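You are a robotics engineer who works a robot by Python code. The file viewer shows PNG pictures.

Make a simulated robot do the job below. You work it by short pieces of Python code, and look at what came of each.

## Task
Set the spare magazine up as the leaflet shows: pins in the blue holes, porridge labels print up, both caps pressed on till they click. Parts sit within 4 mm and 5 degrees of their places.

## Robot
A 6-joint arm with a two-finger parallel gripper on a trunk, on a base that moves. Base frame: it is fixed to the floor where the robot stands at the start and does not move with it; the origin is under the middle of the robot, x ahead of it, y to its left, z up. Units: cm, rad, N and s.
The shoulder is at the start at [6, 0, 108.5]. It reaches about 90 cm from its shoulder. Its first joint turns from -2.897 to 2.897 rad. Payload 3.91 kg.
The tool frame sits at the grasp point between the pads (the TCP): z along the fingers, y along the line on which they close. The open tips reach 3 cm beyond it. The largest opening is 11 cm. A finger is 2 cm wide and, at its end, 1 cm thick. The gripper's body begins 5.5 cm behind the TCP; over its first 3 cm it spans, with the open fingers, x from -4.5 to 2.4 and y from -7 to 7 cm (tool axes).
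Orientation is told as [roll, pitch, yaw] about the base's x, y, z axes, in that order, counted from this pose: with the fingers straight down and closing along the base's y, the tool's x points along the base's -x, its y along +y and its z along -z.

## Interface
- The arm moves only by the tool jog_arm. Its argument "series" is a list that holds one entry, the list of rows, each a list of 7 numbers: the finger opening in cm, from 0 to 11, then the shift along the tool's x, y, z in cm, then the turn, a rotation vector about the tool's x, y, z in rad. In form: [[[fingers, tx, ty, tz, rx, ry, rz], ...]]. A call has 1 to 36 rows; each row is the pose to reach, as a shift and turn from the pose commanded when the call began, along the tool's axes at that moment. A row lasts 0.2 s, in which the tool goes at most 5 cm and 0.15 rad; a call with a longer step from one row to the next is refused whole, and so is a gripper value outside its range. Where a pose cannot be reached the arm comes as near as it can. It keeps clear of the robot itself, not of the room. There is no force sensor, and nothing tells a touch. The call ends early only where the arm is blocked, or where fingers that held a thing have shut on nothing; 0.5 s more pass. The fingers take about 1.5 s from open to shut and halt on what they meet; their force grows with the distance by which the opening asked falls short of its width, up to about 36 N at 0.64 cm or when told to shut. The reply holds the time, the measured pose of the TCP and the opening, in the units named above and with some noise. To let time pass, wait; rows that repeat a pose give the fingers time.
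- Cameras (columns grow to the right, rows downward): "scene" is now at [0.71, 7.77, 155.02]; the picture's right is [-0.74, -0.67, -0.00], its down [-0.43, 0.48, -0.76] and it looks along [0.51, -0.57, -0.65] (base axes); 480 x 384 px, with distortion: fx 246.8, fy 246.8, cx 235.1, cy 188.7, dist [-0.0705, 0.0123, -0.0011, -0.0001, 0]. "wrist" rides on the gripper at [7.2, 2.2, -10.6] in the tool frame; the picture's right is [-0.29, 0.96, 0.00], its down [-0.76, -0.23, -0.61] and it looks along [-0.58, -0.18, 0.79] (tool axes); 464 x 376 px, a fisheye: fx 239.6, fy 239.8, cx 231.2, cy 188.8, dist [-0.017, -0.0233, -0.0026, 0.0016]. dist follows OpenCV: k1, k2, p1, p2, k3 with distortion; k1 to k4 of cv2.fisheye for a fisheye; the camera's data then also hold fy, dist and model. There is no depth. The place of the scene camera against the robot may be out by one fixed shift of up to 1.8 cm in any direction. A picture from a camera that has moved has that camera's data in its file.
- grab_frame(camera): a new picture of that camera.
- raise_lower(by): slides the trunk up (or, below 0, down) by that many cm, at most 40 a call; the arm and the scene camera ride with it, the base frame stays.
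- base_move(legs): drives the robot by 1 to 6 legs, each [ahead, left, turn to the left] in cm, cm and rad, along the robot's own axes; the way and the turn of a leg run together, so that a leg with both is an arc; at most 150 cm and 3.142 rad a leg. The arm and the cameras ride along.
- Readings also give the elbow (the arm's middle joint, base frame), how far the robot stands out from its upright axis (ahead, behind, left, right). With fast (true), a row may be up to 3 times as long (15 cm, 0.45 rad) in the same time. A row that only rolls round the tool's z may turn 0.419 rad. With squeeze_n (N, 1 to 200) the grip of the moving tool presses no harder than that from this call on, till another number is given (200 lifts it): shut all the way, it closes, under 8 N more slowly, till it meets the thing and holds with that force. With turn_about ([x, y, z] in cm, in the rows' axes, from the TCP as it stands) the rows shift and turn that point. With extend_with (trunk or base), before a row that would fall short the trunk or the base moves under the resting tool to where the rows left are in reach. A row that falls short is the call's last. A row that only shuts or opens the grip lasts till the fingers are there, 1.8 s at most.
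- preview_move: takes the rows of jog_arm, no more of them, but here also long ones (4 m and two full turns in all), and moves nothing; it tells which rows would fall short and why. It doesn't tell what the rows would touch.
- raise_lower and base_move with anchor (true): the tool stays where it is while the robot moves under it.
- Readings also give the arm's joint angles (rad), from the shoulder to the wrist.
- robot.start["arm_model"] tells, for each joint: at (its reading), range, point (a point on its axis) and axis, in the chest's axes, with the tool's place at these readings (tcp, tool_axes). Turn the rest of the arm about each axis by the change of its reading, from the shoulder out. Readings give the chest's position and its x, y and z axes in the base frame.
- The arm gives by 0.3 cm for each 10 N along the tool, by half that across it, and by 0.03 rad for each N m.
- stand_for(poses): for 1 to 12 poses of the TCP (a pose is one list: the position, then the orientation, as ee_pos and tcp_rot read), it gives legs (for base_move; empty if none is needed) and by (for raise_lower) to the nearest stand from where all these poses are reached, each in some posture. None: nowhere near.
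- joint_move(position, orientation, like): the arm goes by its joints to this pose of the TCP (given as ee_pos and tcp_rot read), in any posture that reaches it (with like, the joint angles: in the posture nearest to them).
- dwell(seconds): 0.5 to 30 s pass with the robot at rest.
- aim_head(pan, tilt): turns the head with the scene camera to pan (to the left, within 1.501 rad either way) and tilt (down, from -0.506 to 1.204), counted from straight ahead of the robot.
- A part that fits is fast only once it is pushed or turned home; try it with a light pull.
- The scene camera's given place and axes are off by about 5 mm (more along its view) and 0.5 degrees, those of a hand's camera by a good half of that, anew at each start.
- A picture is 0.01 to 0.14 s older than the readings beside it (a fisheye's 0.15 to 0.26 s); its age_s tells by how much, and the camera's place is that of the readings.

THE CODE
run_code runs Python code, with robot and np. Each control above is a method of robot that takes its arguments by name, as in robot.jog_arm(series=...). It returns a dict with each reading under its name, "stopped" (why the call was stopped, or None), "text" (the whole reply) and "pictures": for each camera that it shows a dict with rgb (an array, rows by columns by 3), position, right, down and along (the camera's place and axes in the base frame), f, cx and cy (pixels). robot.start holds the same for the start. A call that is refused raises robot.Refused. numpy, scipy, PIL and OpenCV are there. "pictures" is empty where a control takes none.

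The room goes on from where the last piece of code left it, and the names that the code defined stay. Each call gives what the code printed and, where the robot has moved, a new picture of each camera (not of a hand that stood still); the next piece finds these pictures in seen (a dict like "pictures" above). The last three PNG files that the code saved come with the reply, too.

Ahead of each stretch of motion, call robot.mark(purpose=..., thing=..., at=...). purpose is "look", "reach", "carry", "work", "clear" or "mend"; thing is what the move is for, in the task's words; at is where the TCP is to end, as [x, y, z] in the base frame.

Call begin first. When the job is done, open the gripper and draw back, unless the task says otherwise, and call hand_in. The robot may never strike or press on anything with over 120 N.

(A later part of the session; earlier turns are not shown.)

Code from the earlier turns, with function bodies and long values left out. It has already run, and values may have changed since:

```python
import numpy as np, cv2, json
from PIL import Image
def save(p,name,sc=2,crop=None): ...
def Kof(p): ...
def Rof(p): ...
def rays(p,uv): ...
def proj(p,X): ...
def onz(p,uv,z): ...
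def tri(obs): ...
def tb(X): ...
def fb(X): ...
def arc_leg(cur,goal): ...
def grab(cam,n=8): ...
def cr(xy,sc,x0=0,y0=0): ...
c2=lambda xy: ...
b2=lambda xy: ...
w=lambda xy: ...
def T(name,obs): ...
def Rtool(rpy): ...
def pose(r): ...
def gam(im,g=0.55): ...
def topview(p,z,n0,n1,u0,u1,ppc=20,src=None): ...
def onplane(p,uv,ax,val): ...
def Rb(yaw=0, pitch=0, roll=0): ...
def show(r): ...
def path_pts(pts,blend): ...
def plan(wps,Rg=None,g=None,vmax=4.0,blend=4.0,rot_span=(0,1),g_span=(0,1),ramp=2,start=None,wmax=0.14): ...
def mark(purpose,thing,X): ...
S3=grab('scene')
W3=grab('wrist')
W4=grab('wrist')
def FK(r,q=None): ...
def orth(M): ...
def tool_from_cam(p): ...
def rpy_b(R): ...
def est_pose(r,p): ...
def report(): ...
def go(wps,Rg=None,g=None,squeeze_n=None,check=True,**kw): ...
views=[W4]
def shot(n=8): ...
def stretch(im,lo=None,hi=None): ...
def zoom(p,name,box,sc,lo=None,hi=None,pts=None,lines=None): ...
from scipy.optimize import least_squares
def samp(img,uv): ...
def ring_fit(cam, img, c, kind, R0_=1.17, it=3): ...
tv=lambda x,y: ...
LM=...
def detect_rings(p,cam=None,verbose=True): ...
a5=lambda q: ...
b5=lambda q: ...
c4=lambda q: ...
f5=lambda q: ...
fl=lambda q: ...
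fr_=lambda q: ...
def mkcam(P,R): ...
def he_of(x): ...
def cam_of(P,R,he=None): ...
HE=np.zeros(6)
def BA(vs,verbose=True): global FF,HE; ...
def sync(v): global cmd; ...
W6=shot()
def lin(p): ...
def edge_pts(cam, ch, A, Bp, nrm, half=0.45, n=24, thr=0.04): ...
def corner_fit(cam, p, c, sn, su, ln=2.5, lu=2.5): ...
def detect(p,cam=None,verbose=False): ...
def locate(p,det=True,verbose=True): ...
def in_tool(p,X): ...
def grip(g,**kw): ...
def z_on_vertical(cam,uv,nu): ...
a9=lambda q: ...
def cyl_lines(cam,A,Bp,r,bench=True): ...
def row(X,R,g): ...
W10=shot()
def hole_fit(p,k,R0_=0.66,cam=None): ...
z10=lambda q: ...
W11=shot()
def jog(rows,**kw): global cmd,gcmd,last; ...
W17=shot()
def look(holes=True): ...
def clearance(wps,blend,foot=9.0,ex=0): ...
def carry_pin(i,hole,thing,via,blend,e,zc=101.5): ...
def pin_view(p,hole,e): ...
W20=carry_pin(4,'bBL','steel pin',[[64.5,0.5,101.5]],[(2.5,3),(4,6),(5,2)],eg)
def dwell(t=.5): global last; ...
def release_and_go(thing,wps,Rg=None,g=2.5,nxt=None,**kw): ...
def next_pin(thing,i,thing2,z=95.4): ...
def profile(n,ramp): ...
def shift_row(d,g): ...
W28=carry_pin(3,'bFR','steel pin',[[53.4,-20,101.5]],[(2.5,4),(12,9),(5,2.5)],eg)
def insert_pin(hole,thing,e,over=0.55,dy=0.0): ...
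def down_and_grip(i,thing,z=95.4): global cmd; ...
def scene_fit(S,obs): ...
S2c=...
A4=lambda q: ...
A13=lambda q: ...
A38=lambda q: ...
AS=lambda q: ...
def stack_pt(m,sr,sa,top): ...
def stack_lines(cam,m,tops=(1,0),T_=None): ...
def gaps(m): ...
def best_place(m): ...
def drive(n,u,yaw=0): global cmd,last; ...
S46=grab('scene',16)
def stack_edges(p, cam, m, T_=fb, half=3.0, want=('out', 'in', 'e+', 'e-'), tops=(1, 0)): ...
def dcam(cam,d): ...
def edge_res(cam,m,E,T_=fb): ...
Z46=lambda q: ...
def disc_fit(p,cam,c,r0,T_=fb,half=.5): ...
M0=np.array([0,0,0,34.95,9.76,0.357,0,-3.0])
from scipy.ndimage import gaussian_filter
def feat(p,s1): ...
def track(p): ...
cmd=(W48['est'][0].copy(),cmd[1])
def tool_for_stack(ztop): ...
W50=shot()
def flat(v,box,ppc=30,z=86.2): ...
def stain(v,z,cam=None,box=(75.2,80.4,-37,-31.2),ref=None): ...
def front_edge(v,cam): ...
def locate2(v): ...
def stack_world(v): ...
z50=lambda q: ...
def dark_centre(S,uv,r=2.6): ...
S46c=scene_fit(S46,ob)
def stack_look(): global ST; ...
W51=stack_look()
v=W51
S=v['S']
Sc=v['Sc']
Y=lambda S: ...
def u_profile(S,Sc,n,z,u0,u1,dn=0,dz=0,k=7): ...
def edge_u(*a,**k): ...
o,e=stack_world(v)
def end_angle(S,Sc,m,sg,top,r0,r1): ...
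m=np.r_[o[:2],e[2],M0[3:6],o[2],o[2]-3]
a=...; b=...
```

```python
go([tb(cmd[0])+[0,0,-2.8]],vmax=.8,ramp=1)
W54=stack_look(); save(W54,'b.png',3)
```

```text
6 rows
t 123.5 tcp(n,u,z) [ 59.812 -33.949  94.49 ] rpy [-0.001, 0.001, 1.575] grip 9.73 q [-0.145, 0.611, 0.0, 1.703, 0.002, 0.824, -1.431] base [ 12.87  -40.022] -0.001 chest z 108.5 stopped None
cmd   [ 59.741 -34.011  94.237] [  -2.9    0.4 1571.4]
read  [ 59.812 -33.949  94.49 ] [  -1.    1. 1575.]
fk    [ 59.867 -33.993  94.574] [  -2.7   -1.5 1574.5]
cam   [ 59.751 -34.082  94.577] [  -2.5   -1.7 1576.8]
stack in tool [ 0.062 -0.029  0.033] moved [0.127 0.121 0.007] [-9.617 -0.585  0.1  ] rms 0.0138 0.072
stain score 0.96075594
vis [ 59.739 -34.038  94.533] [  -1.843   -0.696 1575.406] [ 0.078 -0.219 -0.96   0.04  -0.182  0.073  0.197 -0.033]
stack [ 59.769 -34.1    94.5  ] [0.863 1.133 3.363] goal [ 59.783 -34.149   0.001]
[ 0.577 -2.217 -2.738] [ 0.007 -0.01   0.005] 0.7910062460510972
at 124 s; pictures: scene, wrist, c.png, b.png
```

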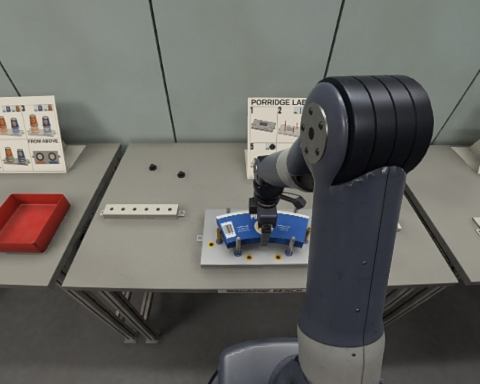

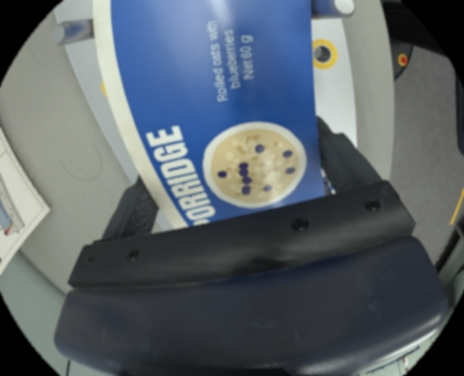

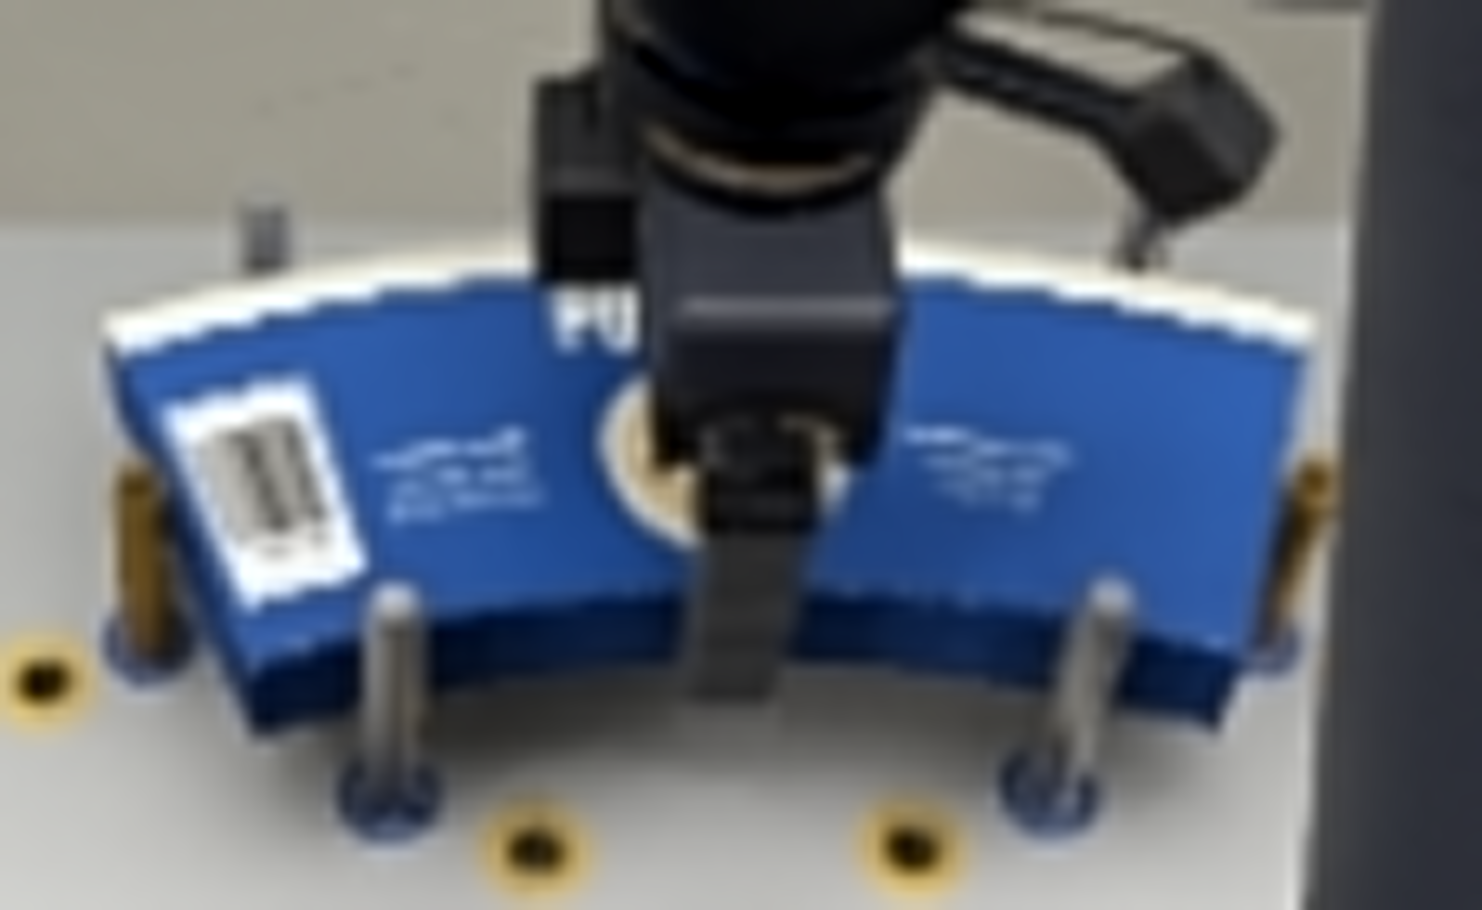

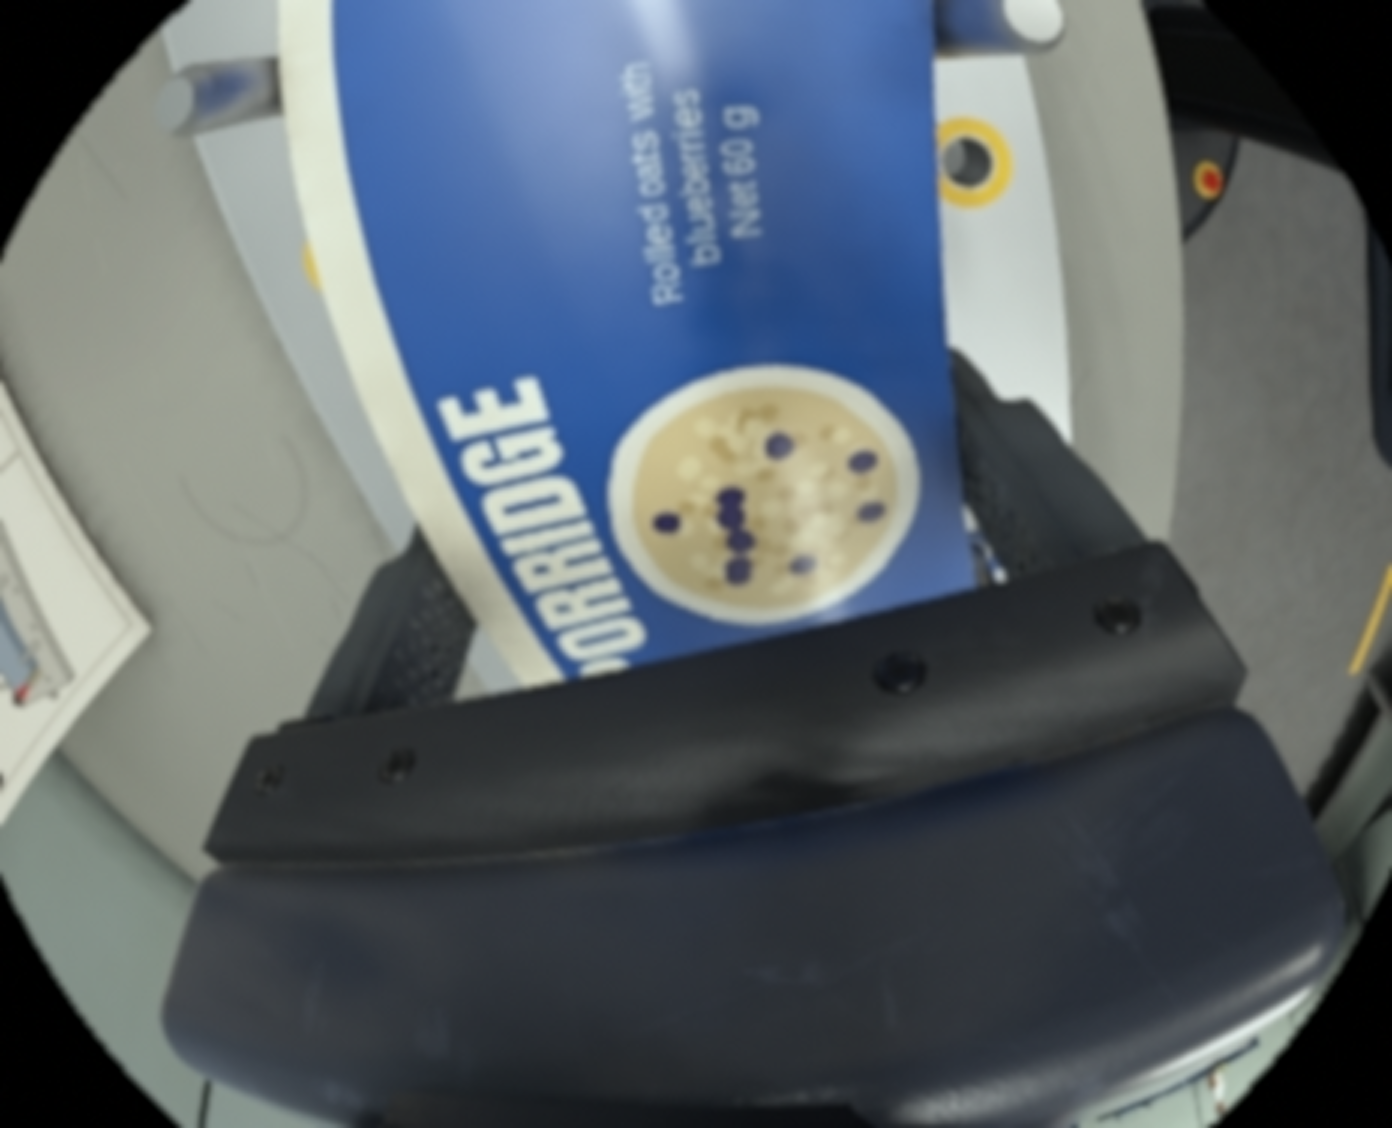

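```python
def gz(p,box,sc,g=.6,**k):
    q=dict(p,f32=255*(np.clip(p['f32'],0,255)/255)**g); return zoom(q,None,box,sc,**k)
ob=[(k,dark_centre(S3,proj(dict(S3,position=S3['position']+fb([.7,-.6,-1.4])),fb(LM[k]))[0])) for k in ('yL','yFL','yFR','yBL','yBR','bL','bR','bFL','bFR','bBL','bBR')]
S3c=scene_fit(S3,ob+[('t1',w((552,580))),('t6',w((744,580)))])
ims=[gz(W10,(380,5,425,50),10),gz(W11,(410,10,455,55),10),gz(W20,(407,203,452,248),10),gz(W28,(419,215,464,260),10),gz(S3,(208,148,253,193),10),gz(S46,(145,148,190,193),10)]
Image.fromarray(np.vstack([np.hstack(ims[:3]),np.hstack(ims[3:])])).save('a.png')
cap2=tb(T('cap2',[(S3c,w((739,523))),(S2c,b2((719,161))),(W10['cam'],w((1207,83))),(W4['cam'],w((1299,638)))]))
cap1=tb(T('cap1',[(S3c,w((647,502))),(S2c,b2((497,108))),(W28['cam'],np.array([457.5,236]))]))
print(tb(onz(S3c,w((647,502)),cap2[2])))
print('bench edge',tb(onz(S3c,[w((462,866)),w((900,862))],86.0)),'leg foot',tb(onz(S3c,[w((598,1020)),w((532,1020))],0)))
save(W10,'b.png',3); save(W50,'c.png',3)
```

```text
[ 0.224 -1.046 -1.057] [-0.001  0.001 -0.005] 0.3355045813788422
cap2 [81.751 -5.835 93.813] [array([ 4.61, -0.17]), array([-1.63, -1.93]), array([-27.18, -36.37]), array([-13.38,   0.05])]
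cap1 [95.091  7.887 85.591] [array([-0.09,  0.04]), array([ 0.3 , -0.53]), array([ 0.16, -0.86])]
[[85.557  6.918 93.813]]
bench edge [[ 43.706  22.455  86.   ]
 [ 43.874 -17.907  86.   ]] leg foot [[49.416 19.806  0.   ]
 [49.329 32.003  0.   ]]
at 124 s; pictures: a.png, b.png, c.png
```

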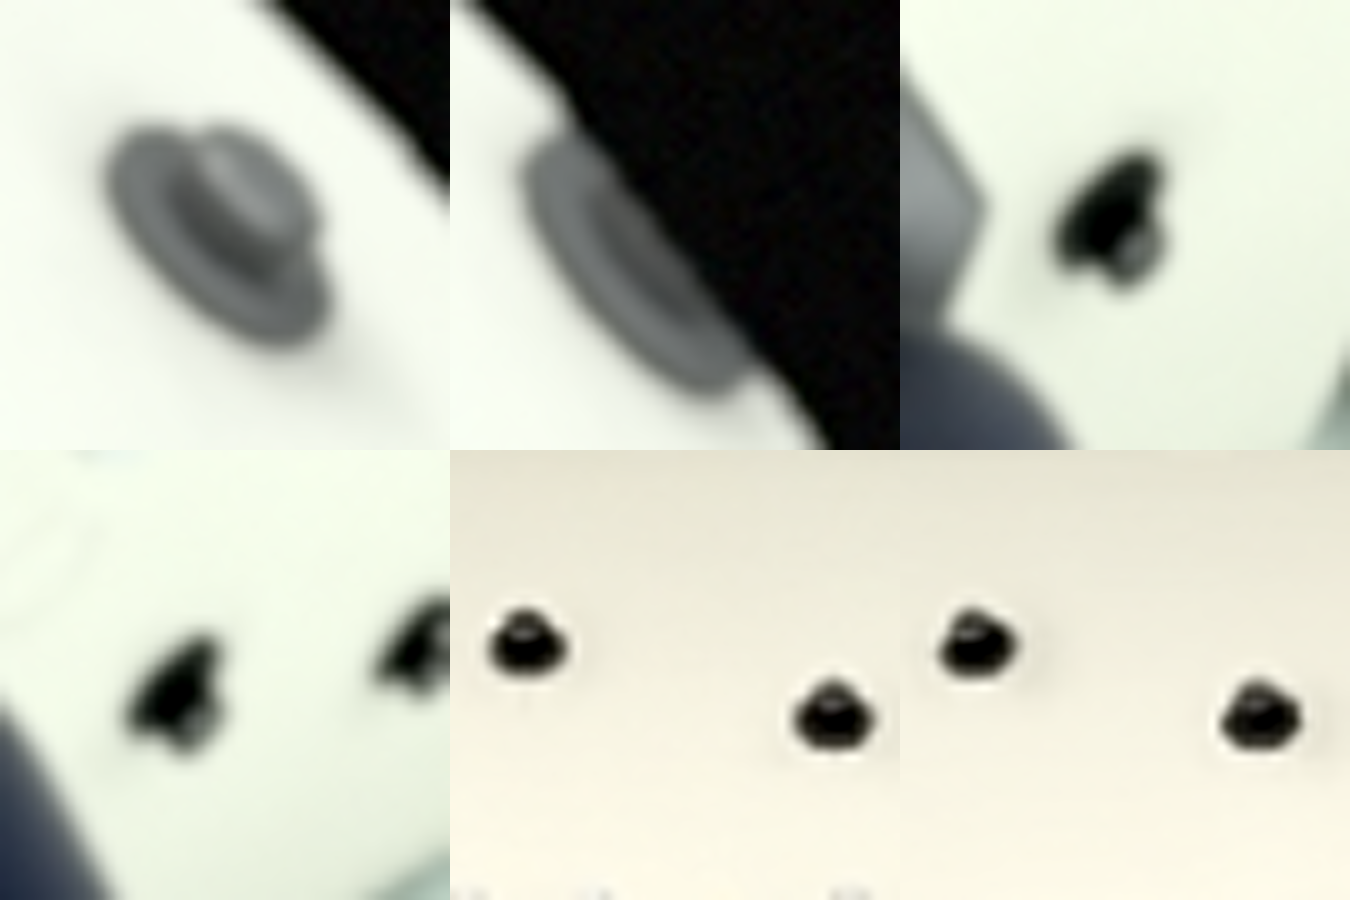

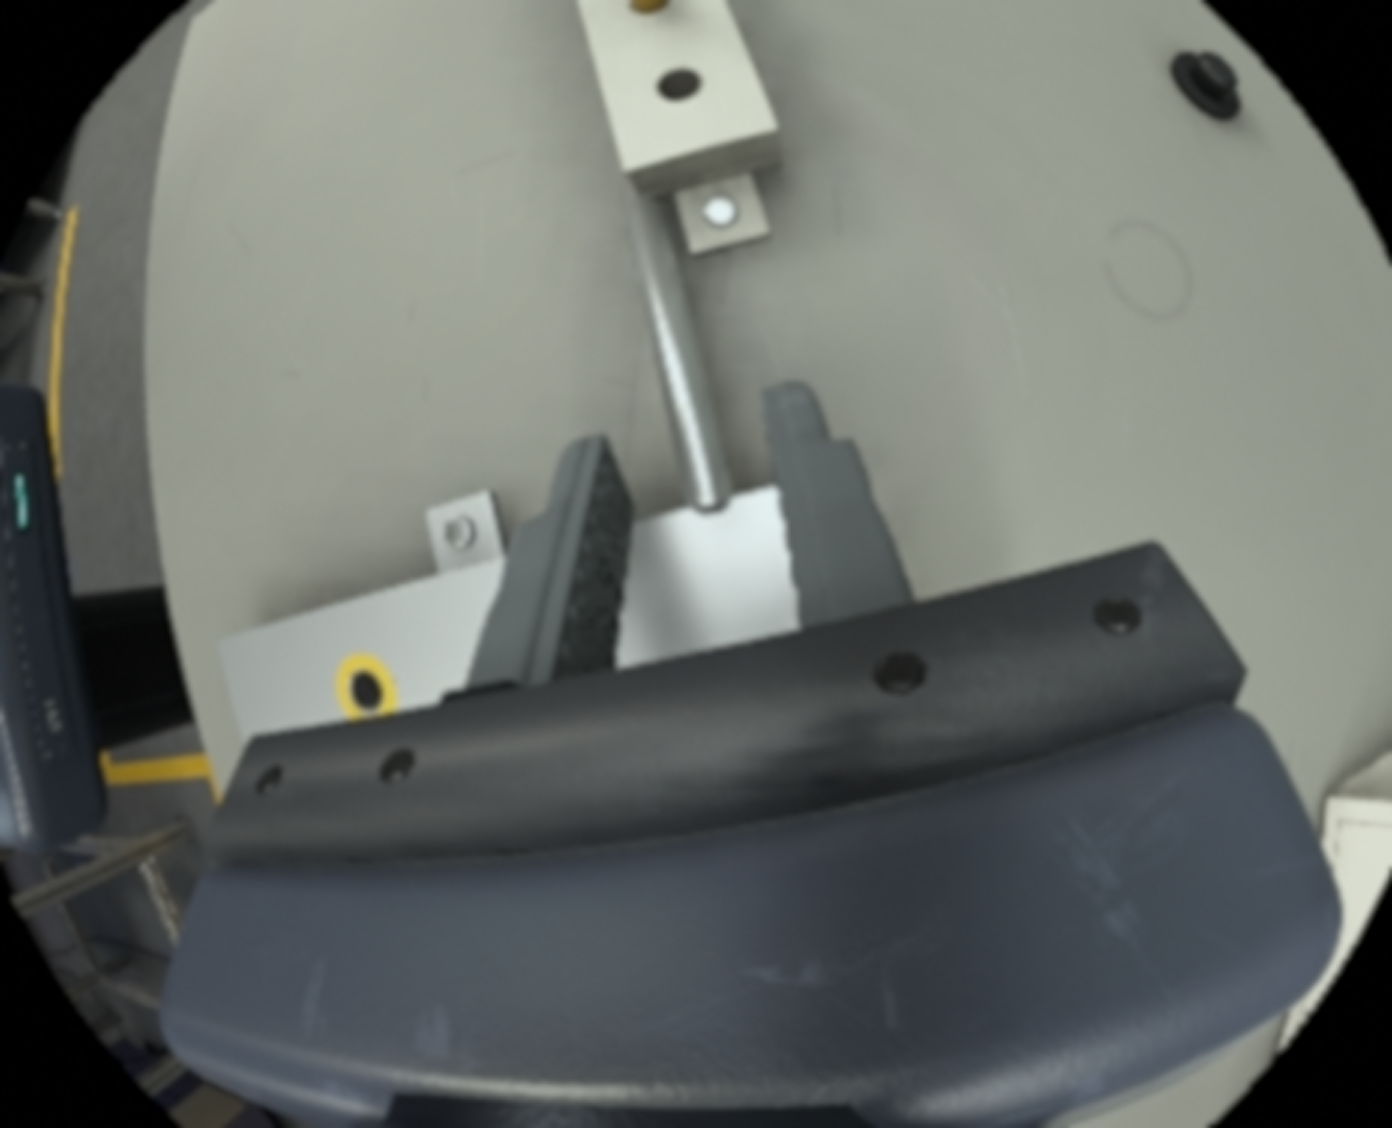

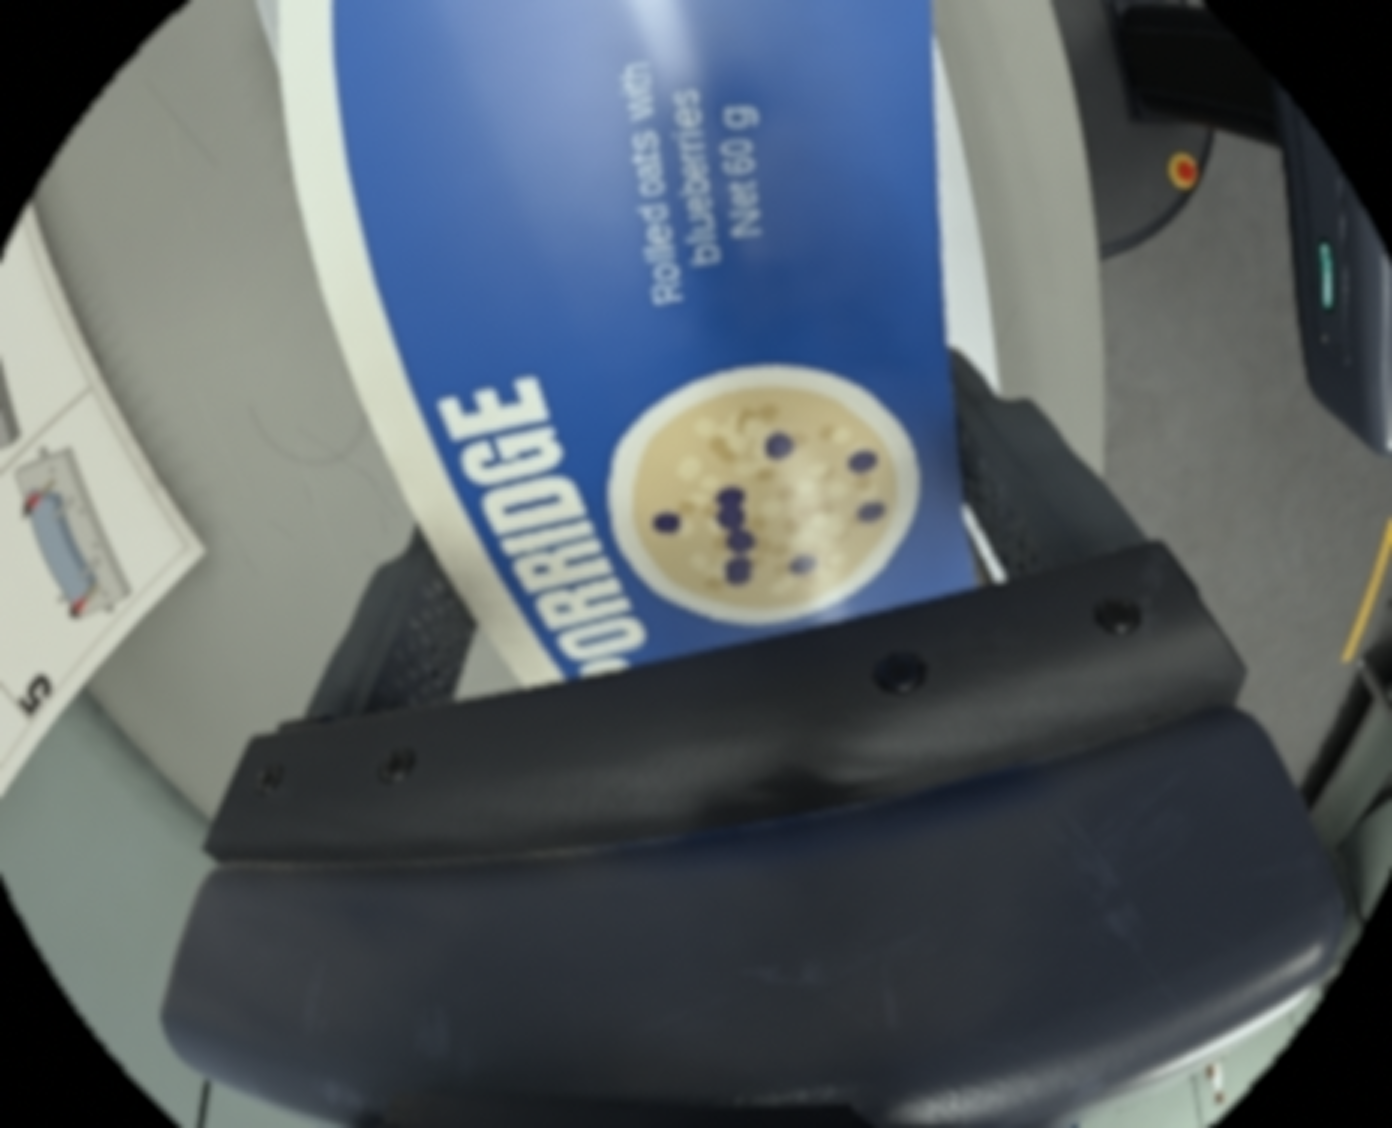

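```python
cap2=tb(T('cap2',[(S3c,w((739,523))),(S2c,b2((719,161))),(W10['cam'],w((1207,83)))]))
cap1=tb(T('cap1',[(S3c,w((647,502))),(S2c,b2((497,108))),(W4['cam'],w((1299,638)))]))
def rel(cam,r): return dict(cam,position=cam['position']-np.r_[r['chest position'][:2],0])
T('LED',[(rel(W10['cam'],W10['r']),w((20,500))),(rel(W50['cam'],W50['r']),w((1326,277)))])
c=rel(W10['cam'],W10['r']); cs=rel(S3c,W10['r'])
for x in (14,15,16,17,18):
    d=tb(rays(c,[w((72,600)),w((45,400)),w((105,800))])); o=tb(c['position']); d2=tb(rays(cs,[w((880,1012))])); o2=tb(cs['position'])
    print(x,(o+d*((x-o[0])/d[:,0])[:,None]).round(1).tolist(),(o2+d2*((x-o2[0])/d2[:,0])[:,None]).round(1).tolist())
c3=rel(W3,W10['r']); print(tb(onz(c3,[w((1120,236)),w((1020,222))],85)), tb(onz(c3,[w((880,216)),w((750,175)),w((668,30))],20)))
def cap_lines(cam,c,dims,T_=fb,up=(0,0,1)):
    rf,tf,rh,hh=dims; c=np.array(c,float); up=np.array(up,float); b=T_ is fb
    return cyl_lines(cam,c,c+tf*up,rf,b)+cyl_lines(cam,c+tf*up,c+hh*up,rh,b)
def cap_mask(cam,c,dims,box,ss=8,T_=fb,up=(0,0,1)):
    x0,y0,x1,y1=box; L=cap_lines(cam,c,dims,T_,up); m=np.zeros(((y1-y0)*ss,(x1-x0)*ss),np.uint8)
    for P_ in (np.vstack(L[2:4]),np.vstack(L[6:8])):
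        q=np.round((((P_-[x0,y0])+.5)*ss-.5)*16).astype(np.int32); cv2.fillConvexPoly(m,cv2.convexHull(q),255,cv2.LINE_8,4)
    return gaussian_filter(cv2.resize(m.astype(np.float32)/255,(x1-x0,y1-y0),interpolation=cv2.INTER_AREA),1.1)
def cap_target(p,box):
    x0,y0,x1,y1=box; g=lin(p)[y0:y1,x0:x1].mean(2); bg=np.percentile(g,65)*.9; return np.clip((bg-g)/(bg*.8),0,1)
from scipy.optimize import minimize
items=[(W10,(386,13,417,44),0),(W20,(419,214,438,236),1)]
def cost(x):
    t=0
    for p,box,i in items[:1]:
        tg_=cap_target(p,box); yy,xx=np.mgrid[box[1]:box[3],box[0]:box[2]]; ok=np.hypot(xx-231.2,yy-188.8)<249
        t+=(((cap_mask(p['cam'],[x[0],x[1],86.0],x[2:],box)-tg_)*ok)**2).sum()
    return t
x0=np.r_[tb(onz(W10['cam'],w((1205,86)),86.3))[0][:2],1.7,.4,.9,1.8]
f=minimize(cost,x0,method='Nelder-Mead',options=dict(initial_simplex=np.vstack([x0,x0+.15*np.eye(6)]),xatol=.003,fatol=.001)); print(f.x,f.fun); CD=f.x[2:]; cap2=np.r_[f.x[:2],86.0]
Image.fromarray(gz(W10,(380,5,425,50),16,lines=cap_lines(W10['cam'],cap2,CD))).save('a.png')
print(tb(onz(S3c,[w((739,523)),w((647,502))],86.6)))
```

```text
cap2 [89.437 -4.75  86.437] [array([0.06, 0.56]), array([-0.07, -0.22]), array([ 0.84, -0.27])]
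cap1 [93.831  7.69  86.496] [array([0.11, 0.37]), array([-0.19, -0.33]), array([-0.11,  0.1 ])]
LED [17.593  8.735 87.376] [array([-0.01, -0.11]), array([ 0.01, -0.13])]
14 [[14.0, 3.3, 82.0], [14.0, 16.6, 83.2], [14.0, -9.1, 83.4]] [[14.0, 4.0, 105.5]]
15 [[15.0, 3.2, 82.6], [15.0, 16.1, 83.7], [15.0, -9.0, 83.9]] [[15.0, 3.0, 101.0]]
16 [[16.0, 3.0, 83.1], [16.0, 15.7, 84.2], [16.0, -8.8, 84.4]] [[16.0, 2.1, 96.4]]
17 [[17.0, 2.8, 83.7], [17.0, 15.2, 84.8], [17.0, -8.7, 85.0]] [[17.0, 1.1, 91.9]]
18 [[18.0, 2.7, 84.3], [18.0, 14.7, 85.3], [18.0, -8.6, 85.5]] [[18.0, 0.1, 87.3]]
[[18.269  0.835 85.   ]
 [16.221 -7.636 85.   ]] [[ 28.432  -4.653  20.   ]
 [ 17.204 -22.8    20.   ]
 [ -9.126 -27.578  20.   ]]
[89.371 -4.79   1.671  0.281  0.884  1.546] 3.9485278129577637
[[89.587 -4.724 86.6  ]
 [93.945  7.735 86.6  ]]
at 124 s; pictures: a.png
```

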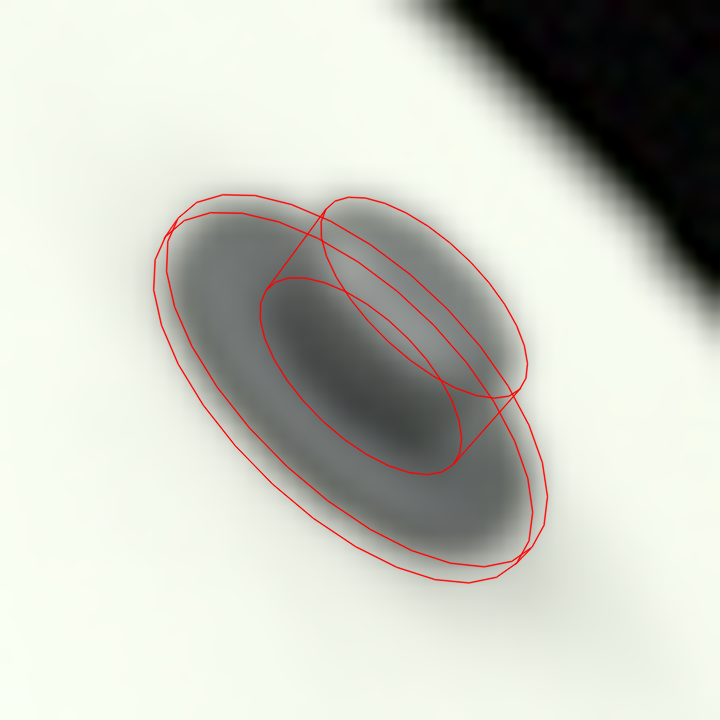

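```python
cap1=np.array([93.78,7.68,86.0])
p0=tb(cmd[0])
release_and_go('porridge labels',[[p0[0],p0[1],105]],g=11,vmax=3.5,ramp=1)
W55=shot(); save(W55,'b.png',3)
try: locate(W55)
except Exception as ex: print(ex)
mark('reach','cap',cap2+[0,0,3.5])
drive(21.8,-8)
S55=grab('scene'); save(S55,'a.png',3)
```

```text
t 124.2 tcp(n,u,z) [ 59.744 -33.992  94.38 ] rpy [-0.001, 0.001, 1.575] grip 11.0 q [-0.145, 0.614, 0.0, 1.702, 0.0, 0.822, -1.431] base [ 12.879 -40.018] 0.001 chest z 108.48 stopped None
6 rows
t 125.7 tcp(n,u,z) [ 59.533 -34.06  104.95 ] rpy [-0.001, 0.001, 1.575] grip 11.0 q [-0.145, 0.419, 0.0, 1.606, 0.0, 1.114, -1.429] base [ 12.879 -40.018] -0.001 chest z 108.48 stopped None
cmd   [ 59.741 -34.011 105.   ] [  -2.9    0.4 1571.4]
read  [ 59.533 -34.06  104.95 ] [  -1.    1. 1575.]
fk    [ 59.688 -34.035 104.993] [  -1.8    0.2 1573.9]
cam   [ 59.752 -34.051 104.922] [  -2.4   -3.8 1574.2]
vis   [ 59.493 -34.089 104.973] [  -1.4   -0.8 1574.5] d [-0.166  0.034  0.018]
  res {'yFL': 0.1, 'yFR': 0.02}
[8.905337253472839, 32.022488906721826, 0.0010000000000000009]
t 128.0 tcp(n,u,z) [ 68.496  -1.99  104.79 ] rpy [-0.003, -0.001, 1.571] grip 11.0 q [-0.145, 0.419, 0.0, 1.607, 0.0, 1.114, -1.431] base [22.112 -7.654] -0.001 chest z 108.55 stopped None
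at 128 s; pictures: scene, wrist, b.png, a.png
```

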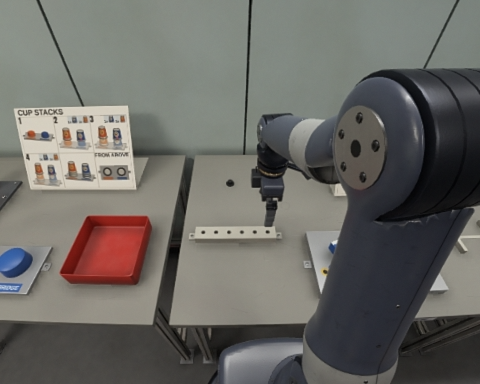

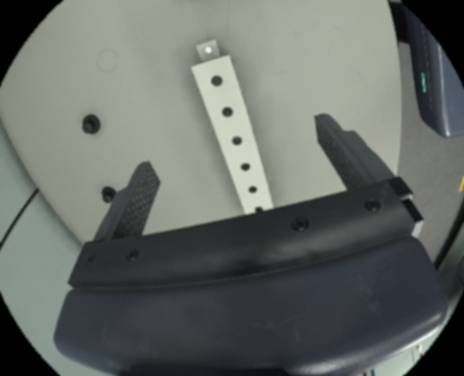

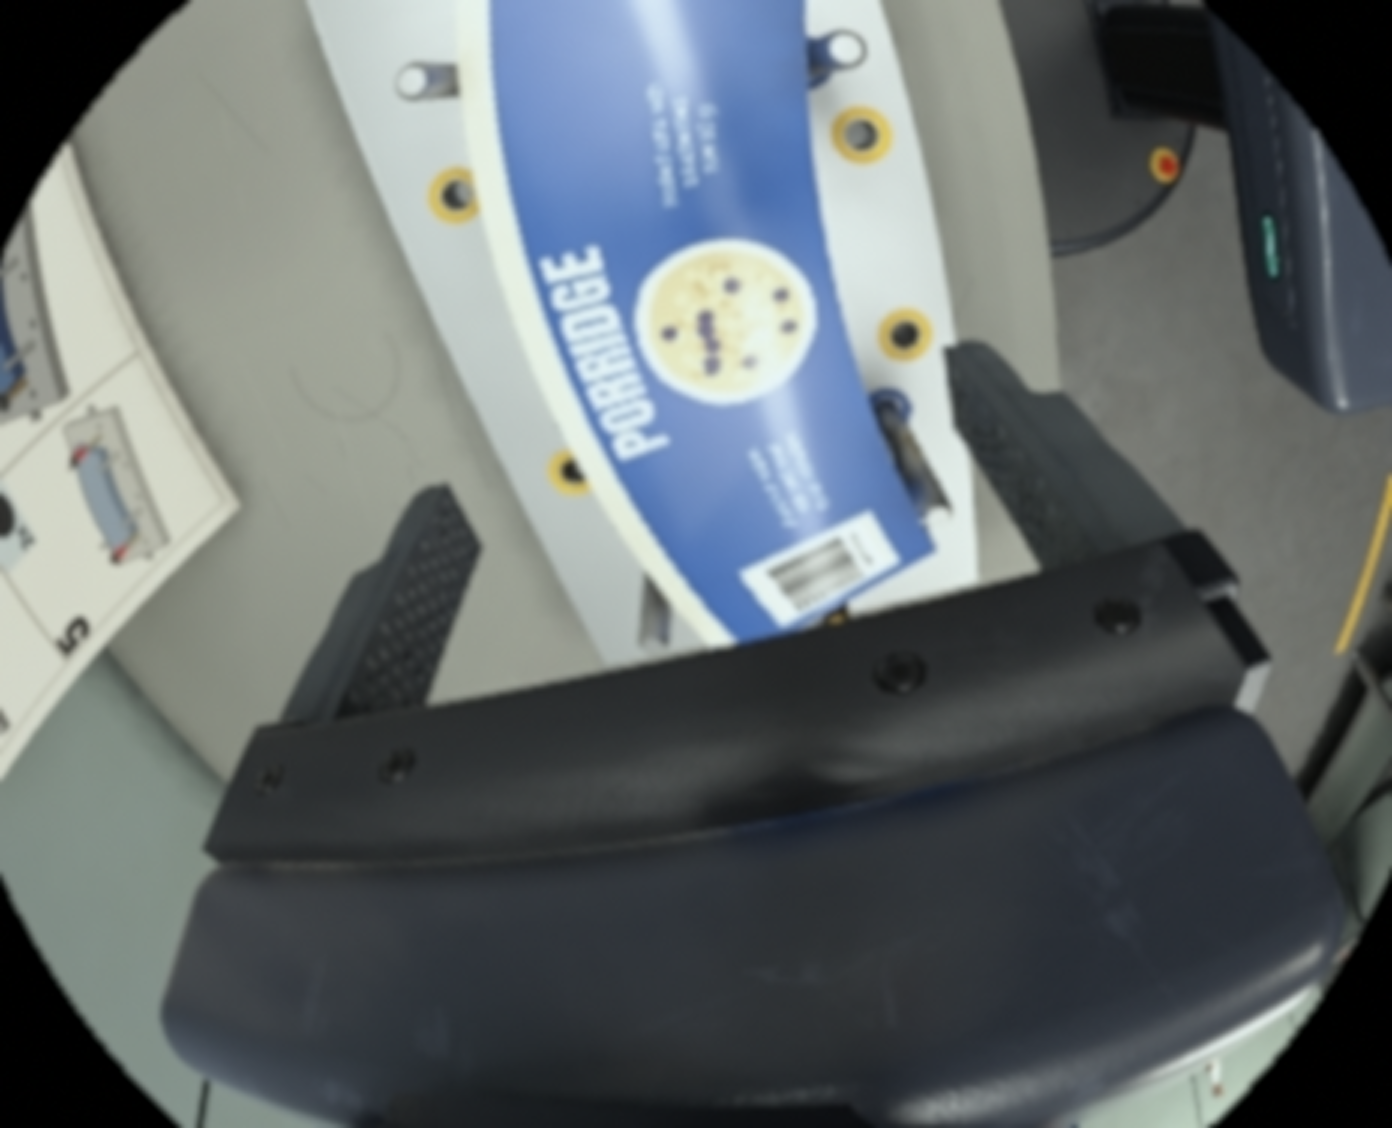

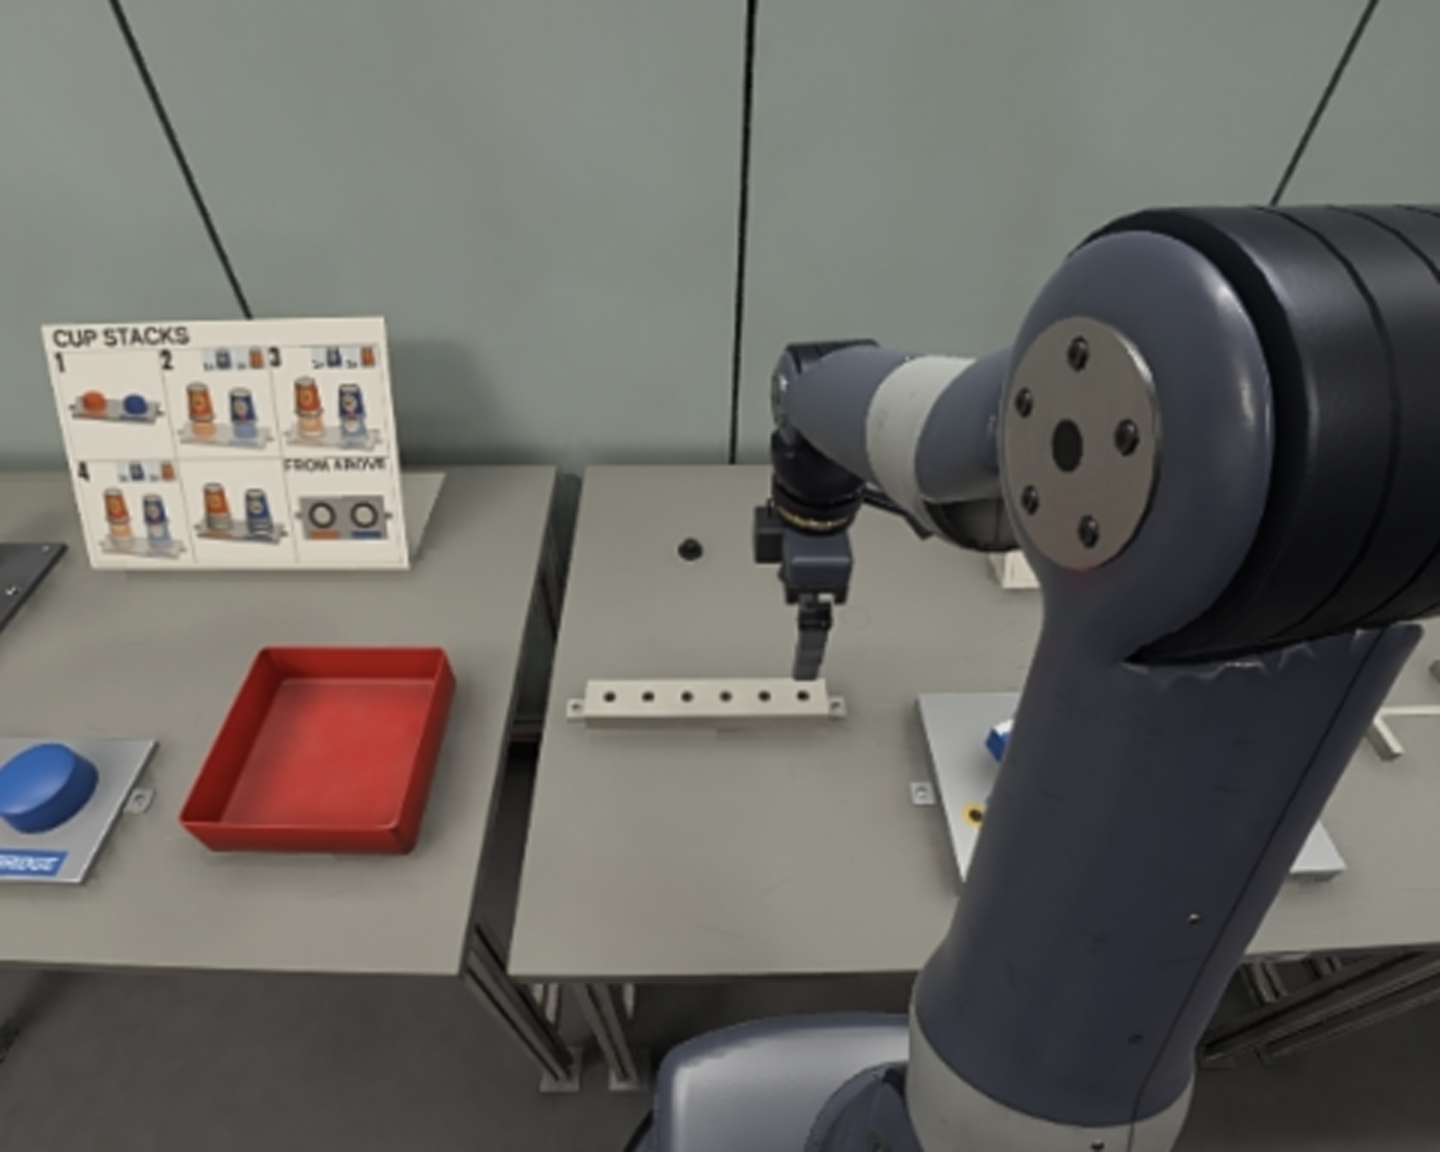

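```python
W56=look()
mark('reach','cap',cap2+[0,0,3.5])
go([cap2+[0,0,11],cap2+[0,0,6.5]],Rb(),g=4.6,vmax=3.2,blend=[(6,3)],rot_span=(0,.95),g_span=(0,.8))
W57=shot(); W57['est']=W57['prior']=est_pose(W57['r'],W57); W57['cam']=cam_of(*W57['est'])
a=gz(W57,(196,80,266,150),10,lines=cap_lines(W57['cam'],cap2,CD)); b=gz(W57,(196,80,266,150),10)
c=gz(W56,(74,107,109,142),20,lines=cap_lines(W56['cam'],cap2,CD)); d=gz(W56,(90,177,125,212),20,lines=cap_lines(W56['cam'],cap1,CD))
Image.fromarray(np.vstack([np.hstack([a,b]),np.hstack([c,d])])).save('a.png')
```

```text
cmd   [ 68.605  -2.09  104.931] [  -2.9    0.4 1566.7]
read  [ 68.496  -1.99  104.79 ] [  -3.   -1. 1571.]
fk    [ 68.678  -2.125 105.041] [  -0.9    0.  1571.3]
cam   [ 68.639  -2.156 104.962] [  -1.4   -1.3 1569.2]
vis   [ 68.657  -1.985 104.949] [  -1.9   -1.  1570.6] d [0.092 0.073 0.018]
h6 [69.759 -4.126 88.574] 0.598 0.007
h4 [69.758  3.856 88.574] 0.573 0.011
h3 [69.775  7.872 88.576] 0.555 0.017
h1 [69.753 15.824 88.576] 0.499 0.096
h5 [69.762 -0.133 88.575] 0.588 0.005
h2 [69.755 11.855 88.574] 0.534 0.011
vis   [ 68.642  -1.982 105.006] [  -1.9   -1.  1571.4] d [0.08  0.081 0.075]
  res {'rFR': 0.09, 'rBR': 0.12, 'h6': 0.1, 'h4': 0.13, 'h3': 0.12, 'h5': 0.13, 'h2': 0.07}
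15 rows
t 131.2 tcp(n,u,z) [89.481 -4.643 92.43 ] rpy [0.002, 0.006, 0.007] grip 4.6 q [-0.056, 1.101, 0.0, 0.829, 0.002, 1.215, 0.044] base [22.107 -7.667] -0.001 chest z 108.47 stopped None
cmd   [89.371 -4.79  92.5  ] [-0.  0.  0.]
read  [89.481 -4.643 92.43 ] [2. 6. 7.]
fk    [89.449 -4.667 92.425] [1.2 5.  6.6]
cam   [89.439 -4.605 92.404] [0.9 1.9 6.4]
at 131 s; pictures: scene, wrist, a.png
```

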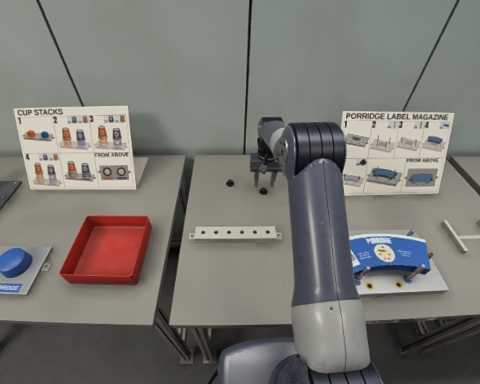

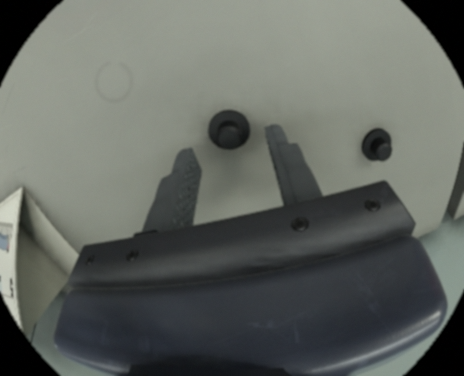

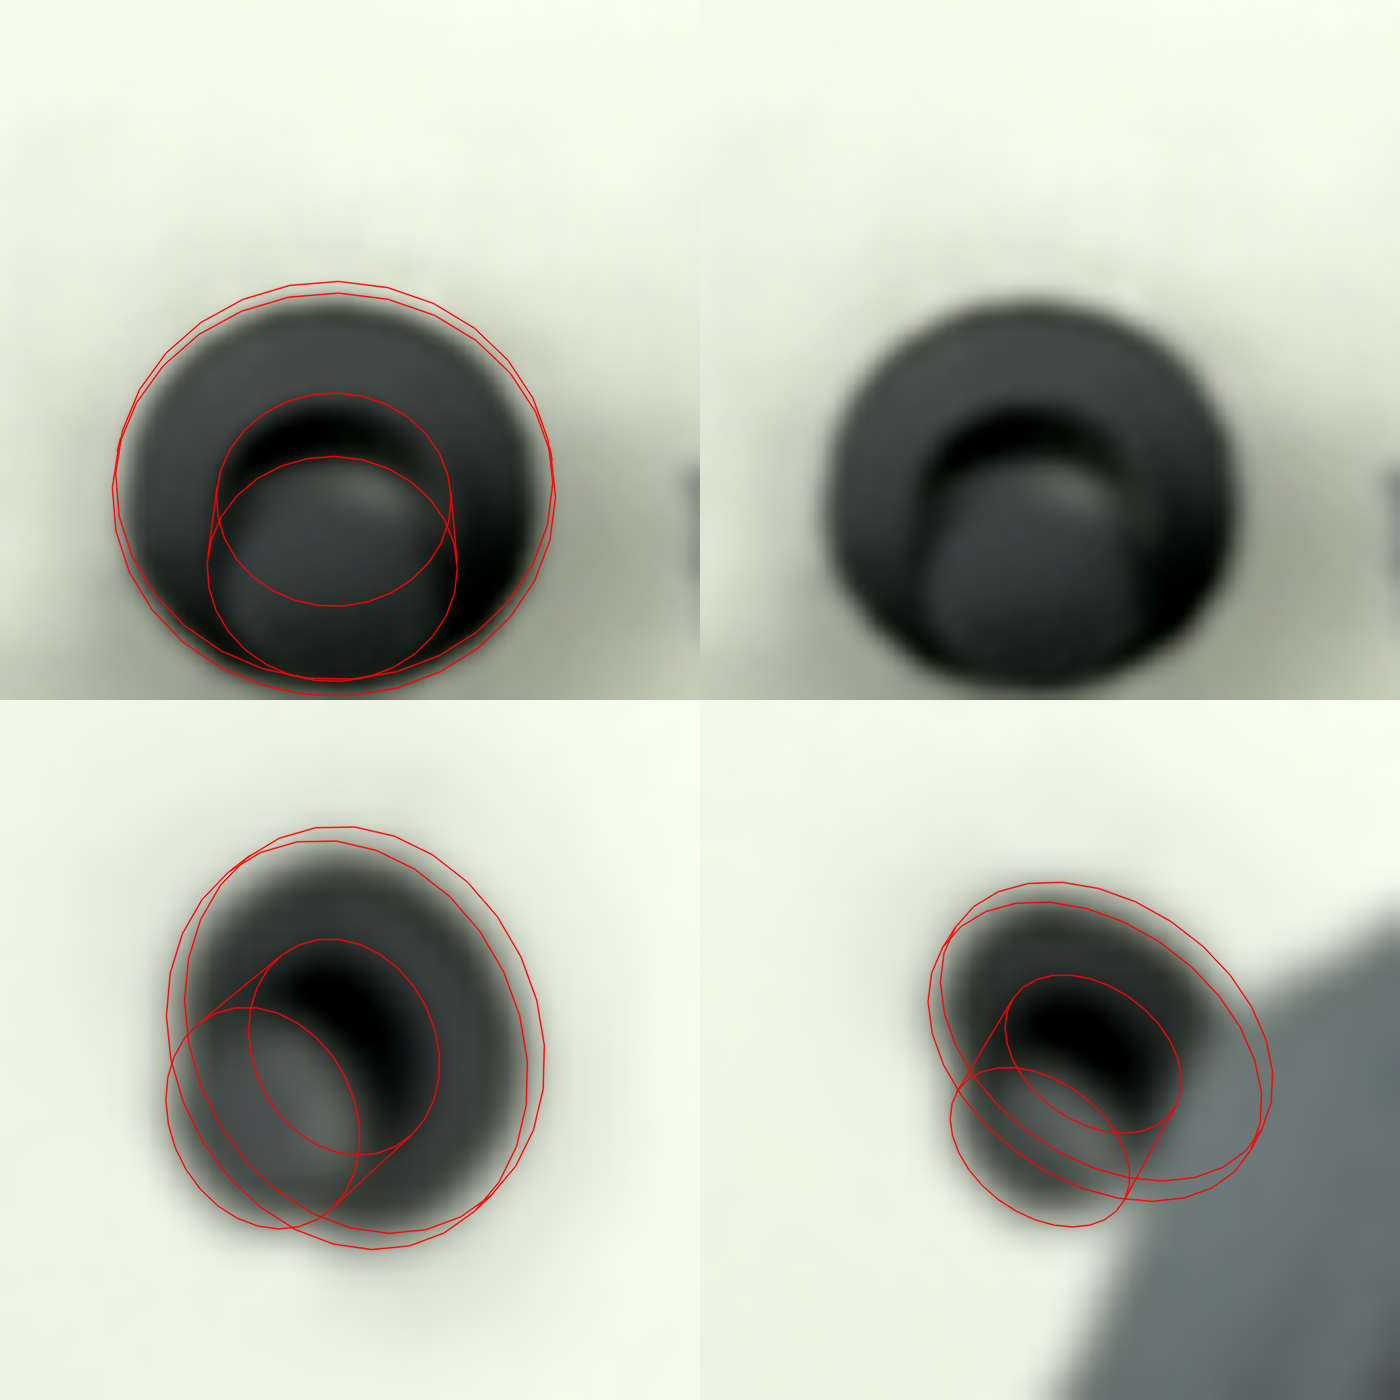

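```python
def sil_pts(p,c_uv,r0,r1,n=60,a0=0,a1=2*np.pi,minc=.06):
    g=lin(p).mean(2); an=np.linspace(a0,a1,n,endpoint=False); rr=np.arange(r0,r1,.05)
    P_=np.array(c_uv)+np.stack([np.cos(an)[:,None]*rr,np.sin(an)[:,None]*rr],-1); v=samp(g,P_); j=np.gradient(v,axis=1).argmax(1)
    ok=(j>3)&(j<len(rr)-4)&(v.max(1)-v[:,0]>minc); return P_[np.arange(n),j][ok]
def circ(cam,c,r,z,T_=fb):
    an=np.linspace(0,2*np.pi,120,endpoint=False); return proj(cam,T_(np.c_[c[0]+r*np.cos(an),c[1]+r*np.sin(an),0*an+z]))
from scipy.spatial import ConvexHull
def hull_d(P_,Q): h=ConvexHull(P_).equations; return (Q@h[:,:2].T+h[:,2]).max(1)
def cap_res(cam,c,d,Q,T_=fb,sg=1):
    rf,tf,rh,hh=d
    return np.minimum(hull_d(np.vstack([circ(cam,c,rf,c[2],T_),circ(cam,c,rf,c[2]+sg*tf,T_)]),Q),hull_d(np.vstack([circ(cam,c,rh,c[2]+sg*tf,T_),circ(cam,c,rh,c[2]+sg*hh,T_)]),Q))
CO=[(W57,0,12,28),(W57,1,8,23),(W56,0,5,14),(W10,0,4,17)]
caps=[cap2,cap1]; QQ=[sil_pts(p,proj(p['cam'],fb(caps[i]+[0,0,.5]))[0],a,b) for p,i,a,b in CO]
def res(x):
    cs=[np.r_[x[0:2],x[4]],np.r_[x[2:4],x[4]]]; D=x[9:].reshape(-1,6); ix=[0,0,1,2]
    return np.concatenate([cap_res(dcam(p['cam'],D[k]),cs[i],x[5:9],Q)/.25 for (p,i,a,b),Q,k in zip(CO,QQ,ix)]+[(D/np.array([[.09]*3+[.001]*3]+[[.03]*3+[.001]*3]*2)).ravel(),[(x[4]-86.05)/.15]])
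f=least_squares(res,np.r_[cap2[:2],cap1[:2],86.05,1.6,.35,.8,1.6,np.zeros(18)],loss='soft_l1',x_scale='jac')
print(f.x[:9],np.sqrt(np.diag(np.linalg.inv(f.jac.T@f.jac)))[:9],f.x[9:].reshape(-1,6),np.std(f.fun)*.25)
cap2=np.r_[f.x[:2],f.x[4]]; cap1=np.r_[f.x[2:4],f.x[4]]; CD=f.x[5:9]
W57['cam']=dcam(W57['cam'],f.x[9:15]); R_=Rof(W57['cam'])@he_of(HE)[1].T; W57['est']=(W57['cam']['position']-R_@he_of(HE)[0],R_); print(tb(W57['est'][0]),rpy_b(R_),in_tool(W57,cap2))
a=gz(W57,(199,100,259,160),11,lines=cap_lines(W57['cam'],cap2,CD)); b=gz(W57,(347,115,407,175),11,lines=cap_lines(W57['cam'],cap1,CD))
Image.fromarray(np.hstack([a,b])).save('a.png')
# the brass pin's stub
t=LM['t5']; t2=LM['t2']
a=zoom(W6,None,(280,130,325,175),15,lines=cyl_lines(W6['cam'],t-[0,0,1],t,.3)+cyl_lines(W6['cam'],t-[0,0,1],t,.6)[2:3]); b=zoom(W6,None,(280,130,325,175),15)
v=views[[i for i,q in enumerate(views) if q is W17][0]+1]
c=zoom(v,None,(340,115,385,160),15,lines=cyl_lines(v['cam'],t2-[0,0,1],t2,.3)+cyl_lines(v['cam'],t2-[0,0,1],t2,.6)[2:3]); d=zoom(v,None,(340,115,385,160),15)
Image.fromarray(np.vstack([np.hstack([a,b]),np.hstack([c,d])])).save('b.png')
```

```text
[89.351 -4.773 93.684  7.562 86.022  1.597  0.424  0.889  1.615] [0.072 0.041 0.089 0.086 0.082 0.008 0.02  0.015 0.022] [[-0.011  0.038 -0.034  0.    -0.     0.   ]
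 [-0.004  0.001 -0.005  0.     0.    -0.   ]
 [ 0.005 -0.005  0.01  -0.    -0.    -0.   ]] 0.09352292903161667
[89.43  -4.606 92.385] [0.002 0.004 0.007] [ 0.053 -0.177  6.364]
at 131 s; pictures: a.png, b.png
```

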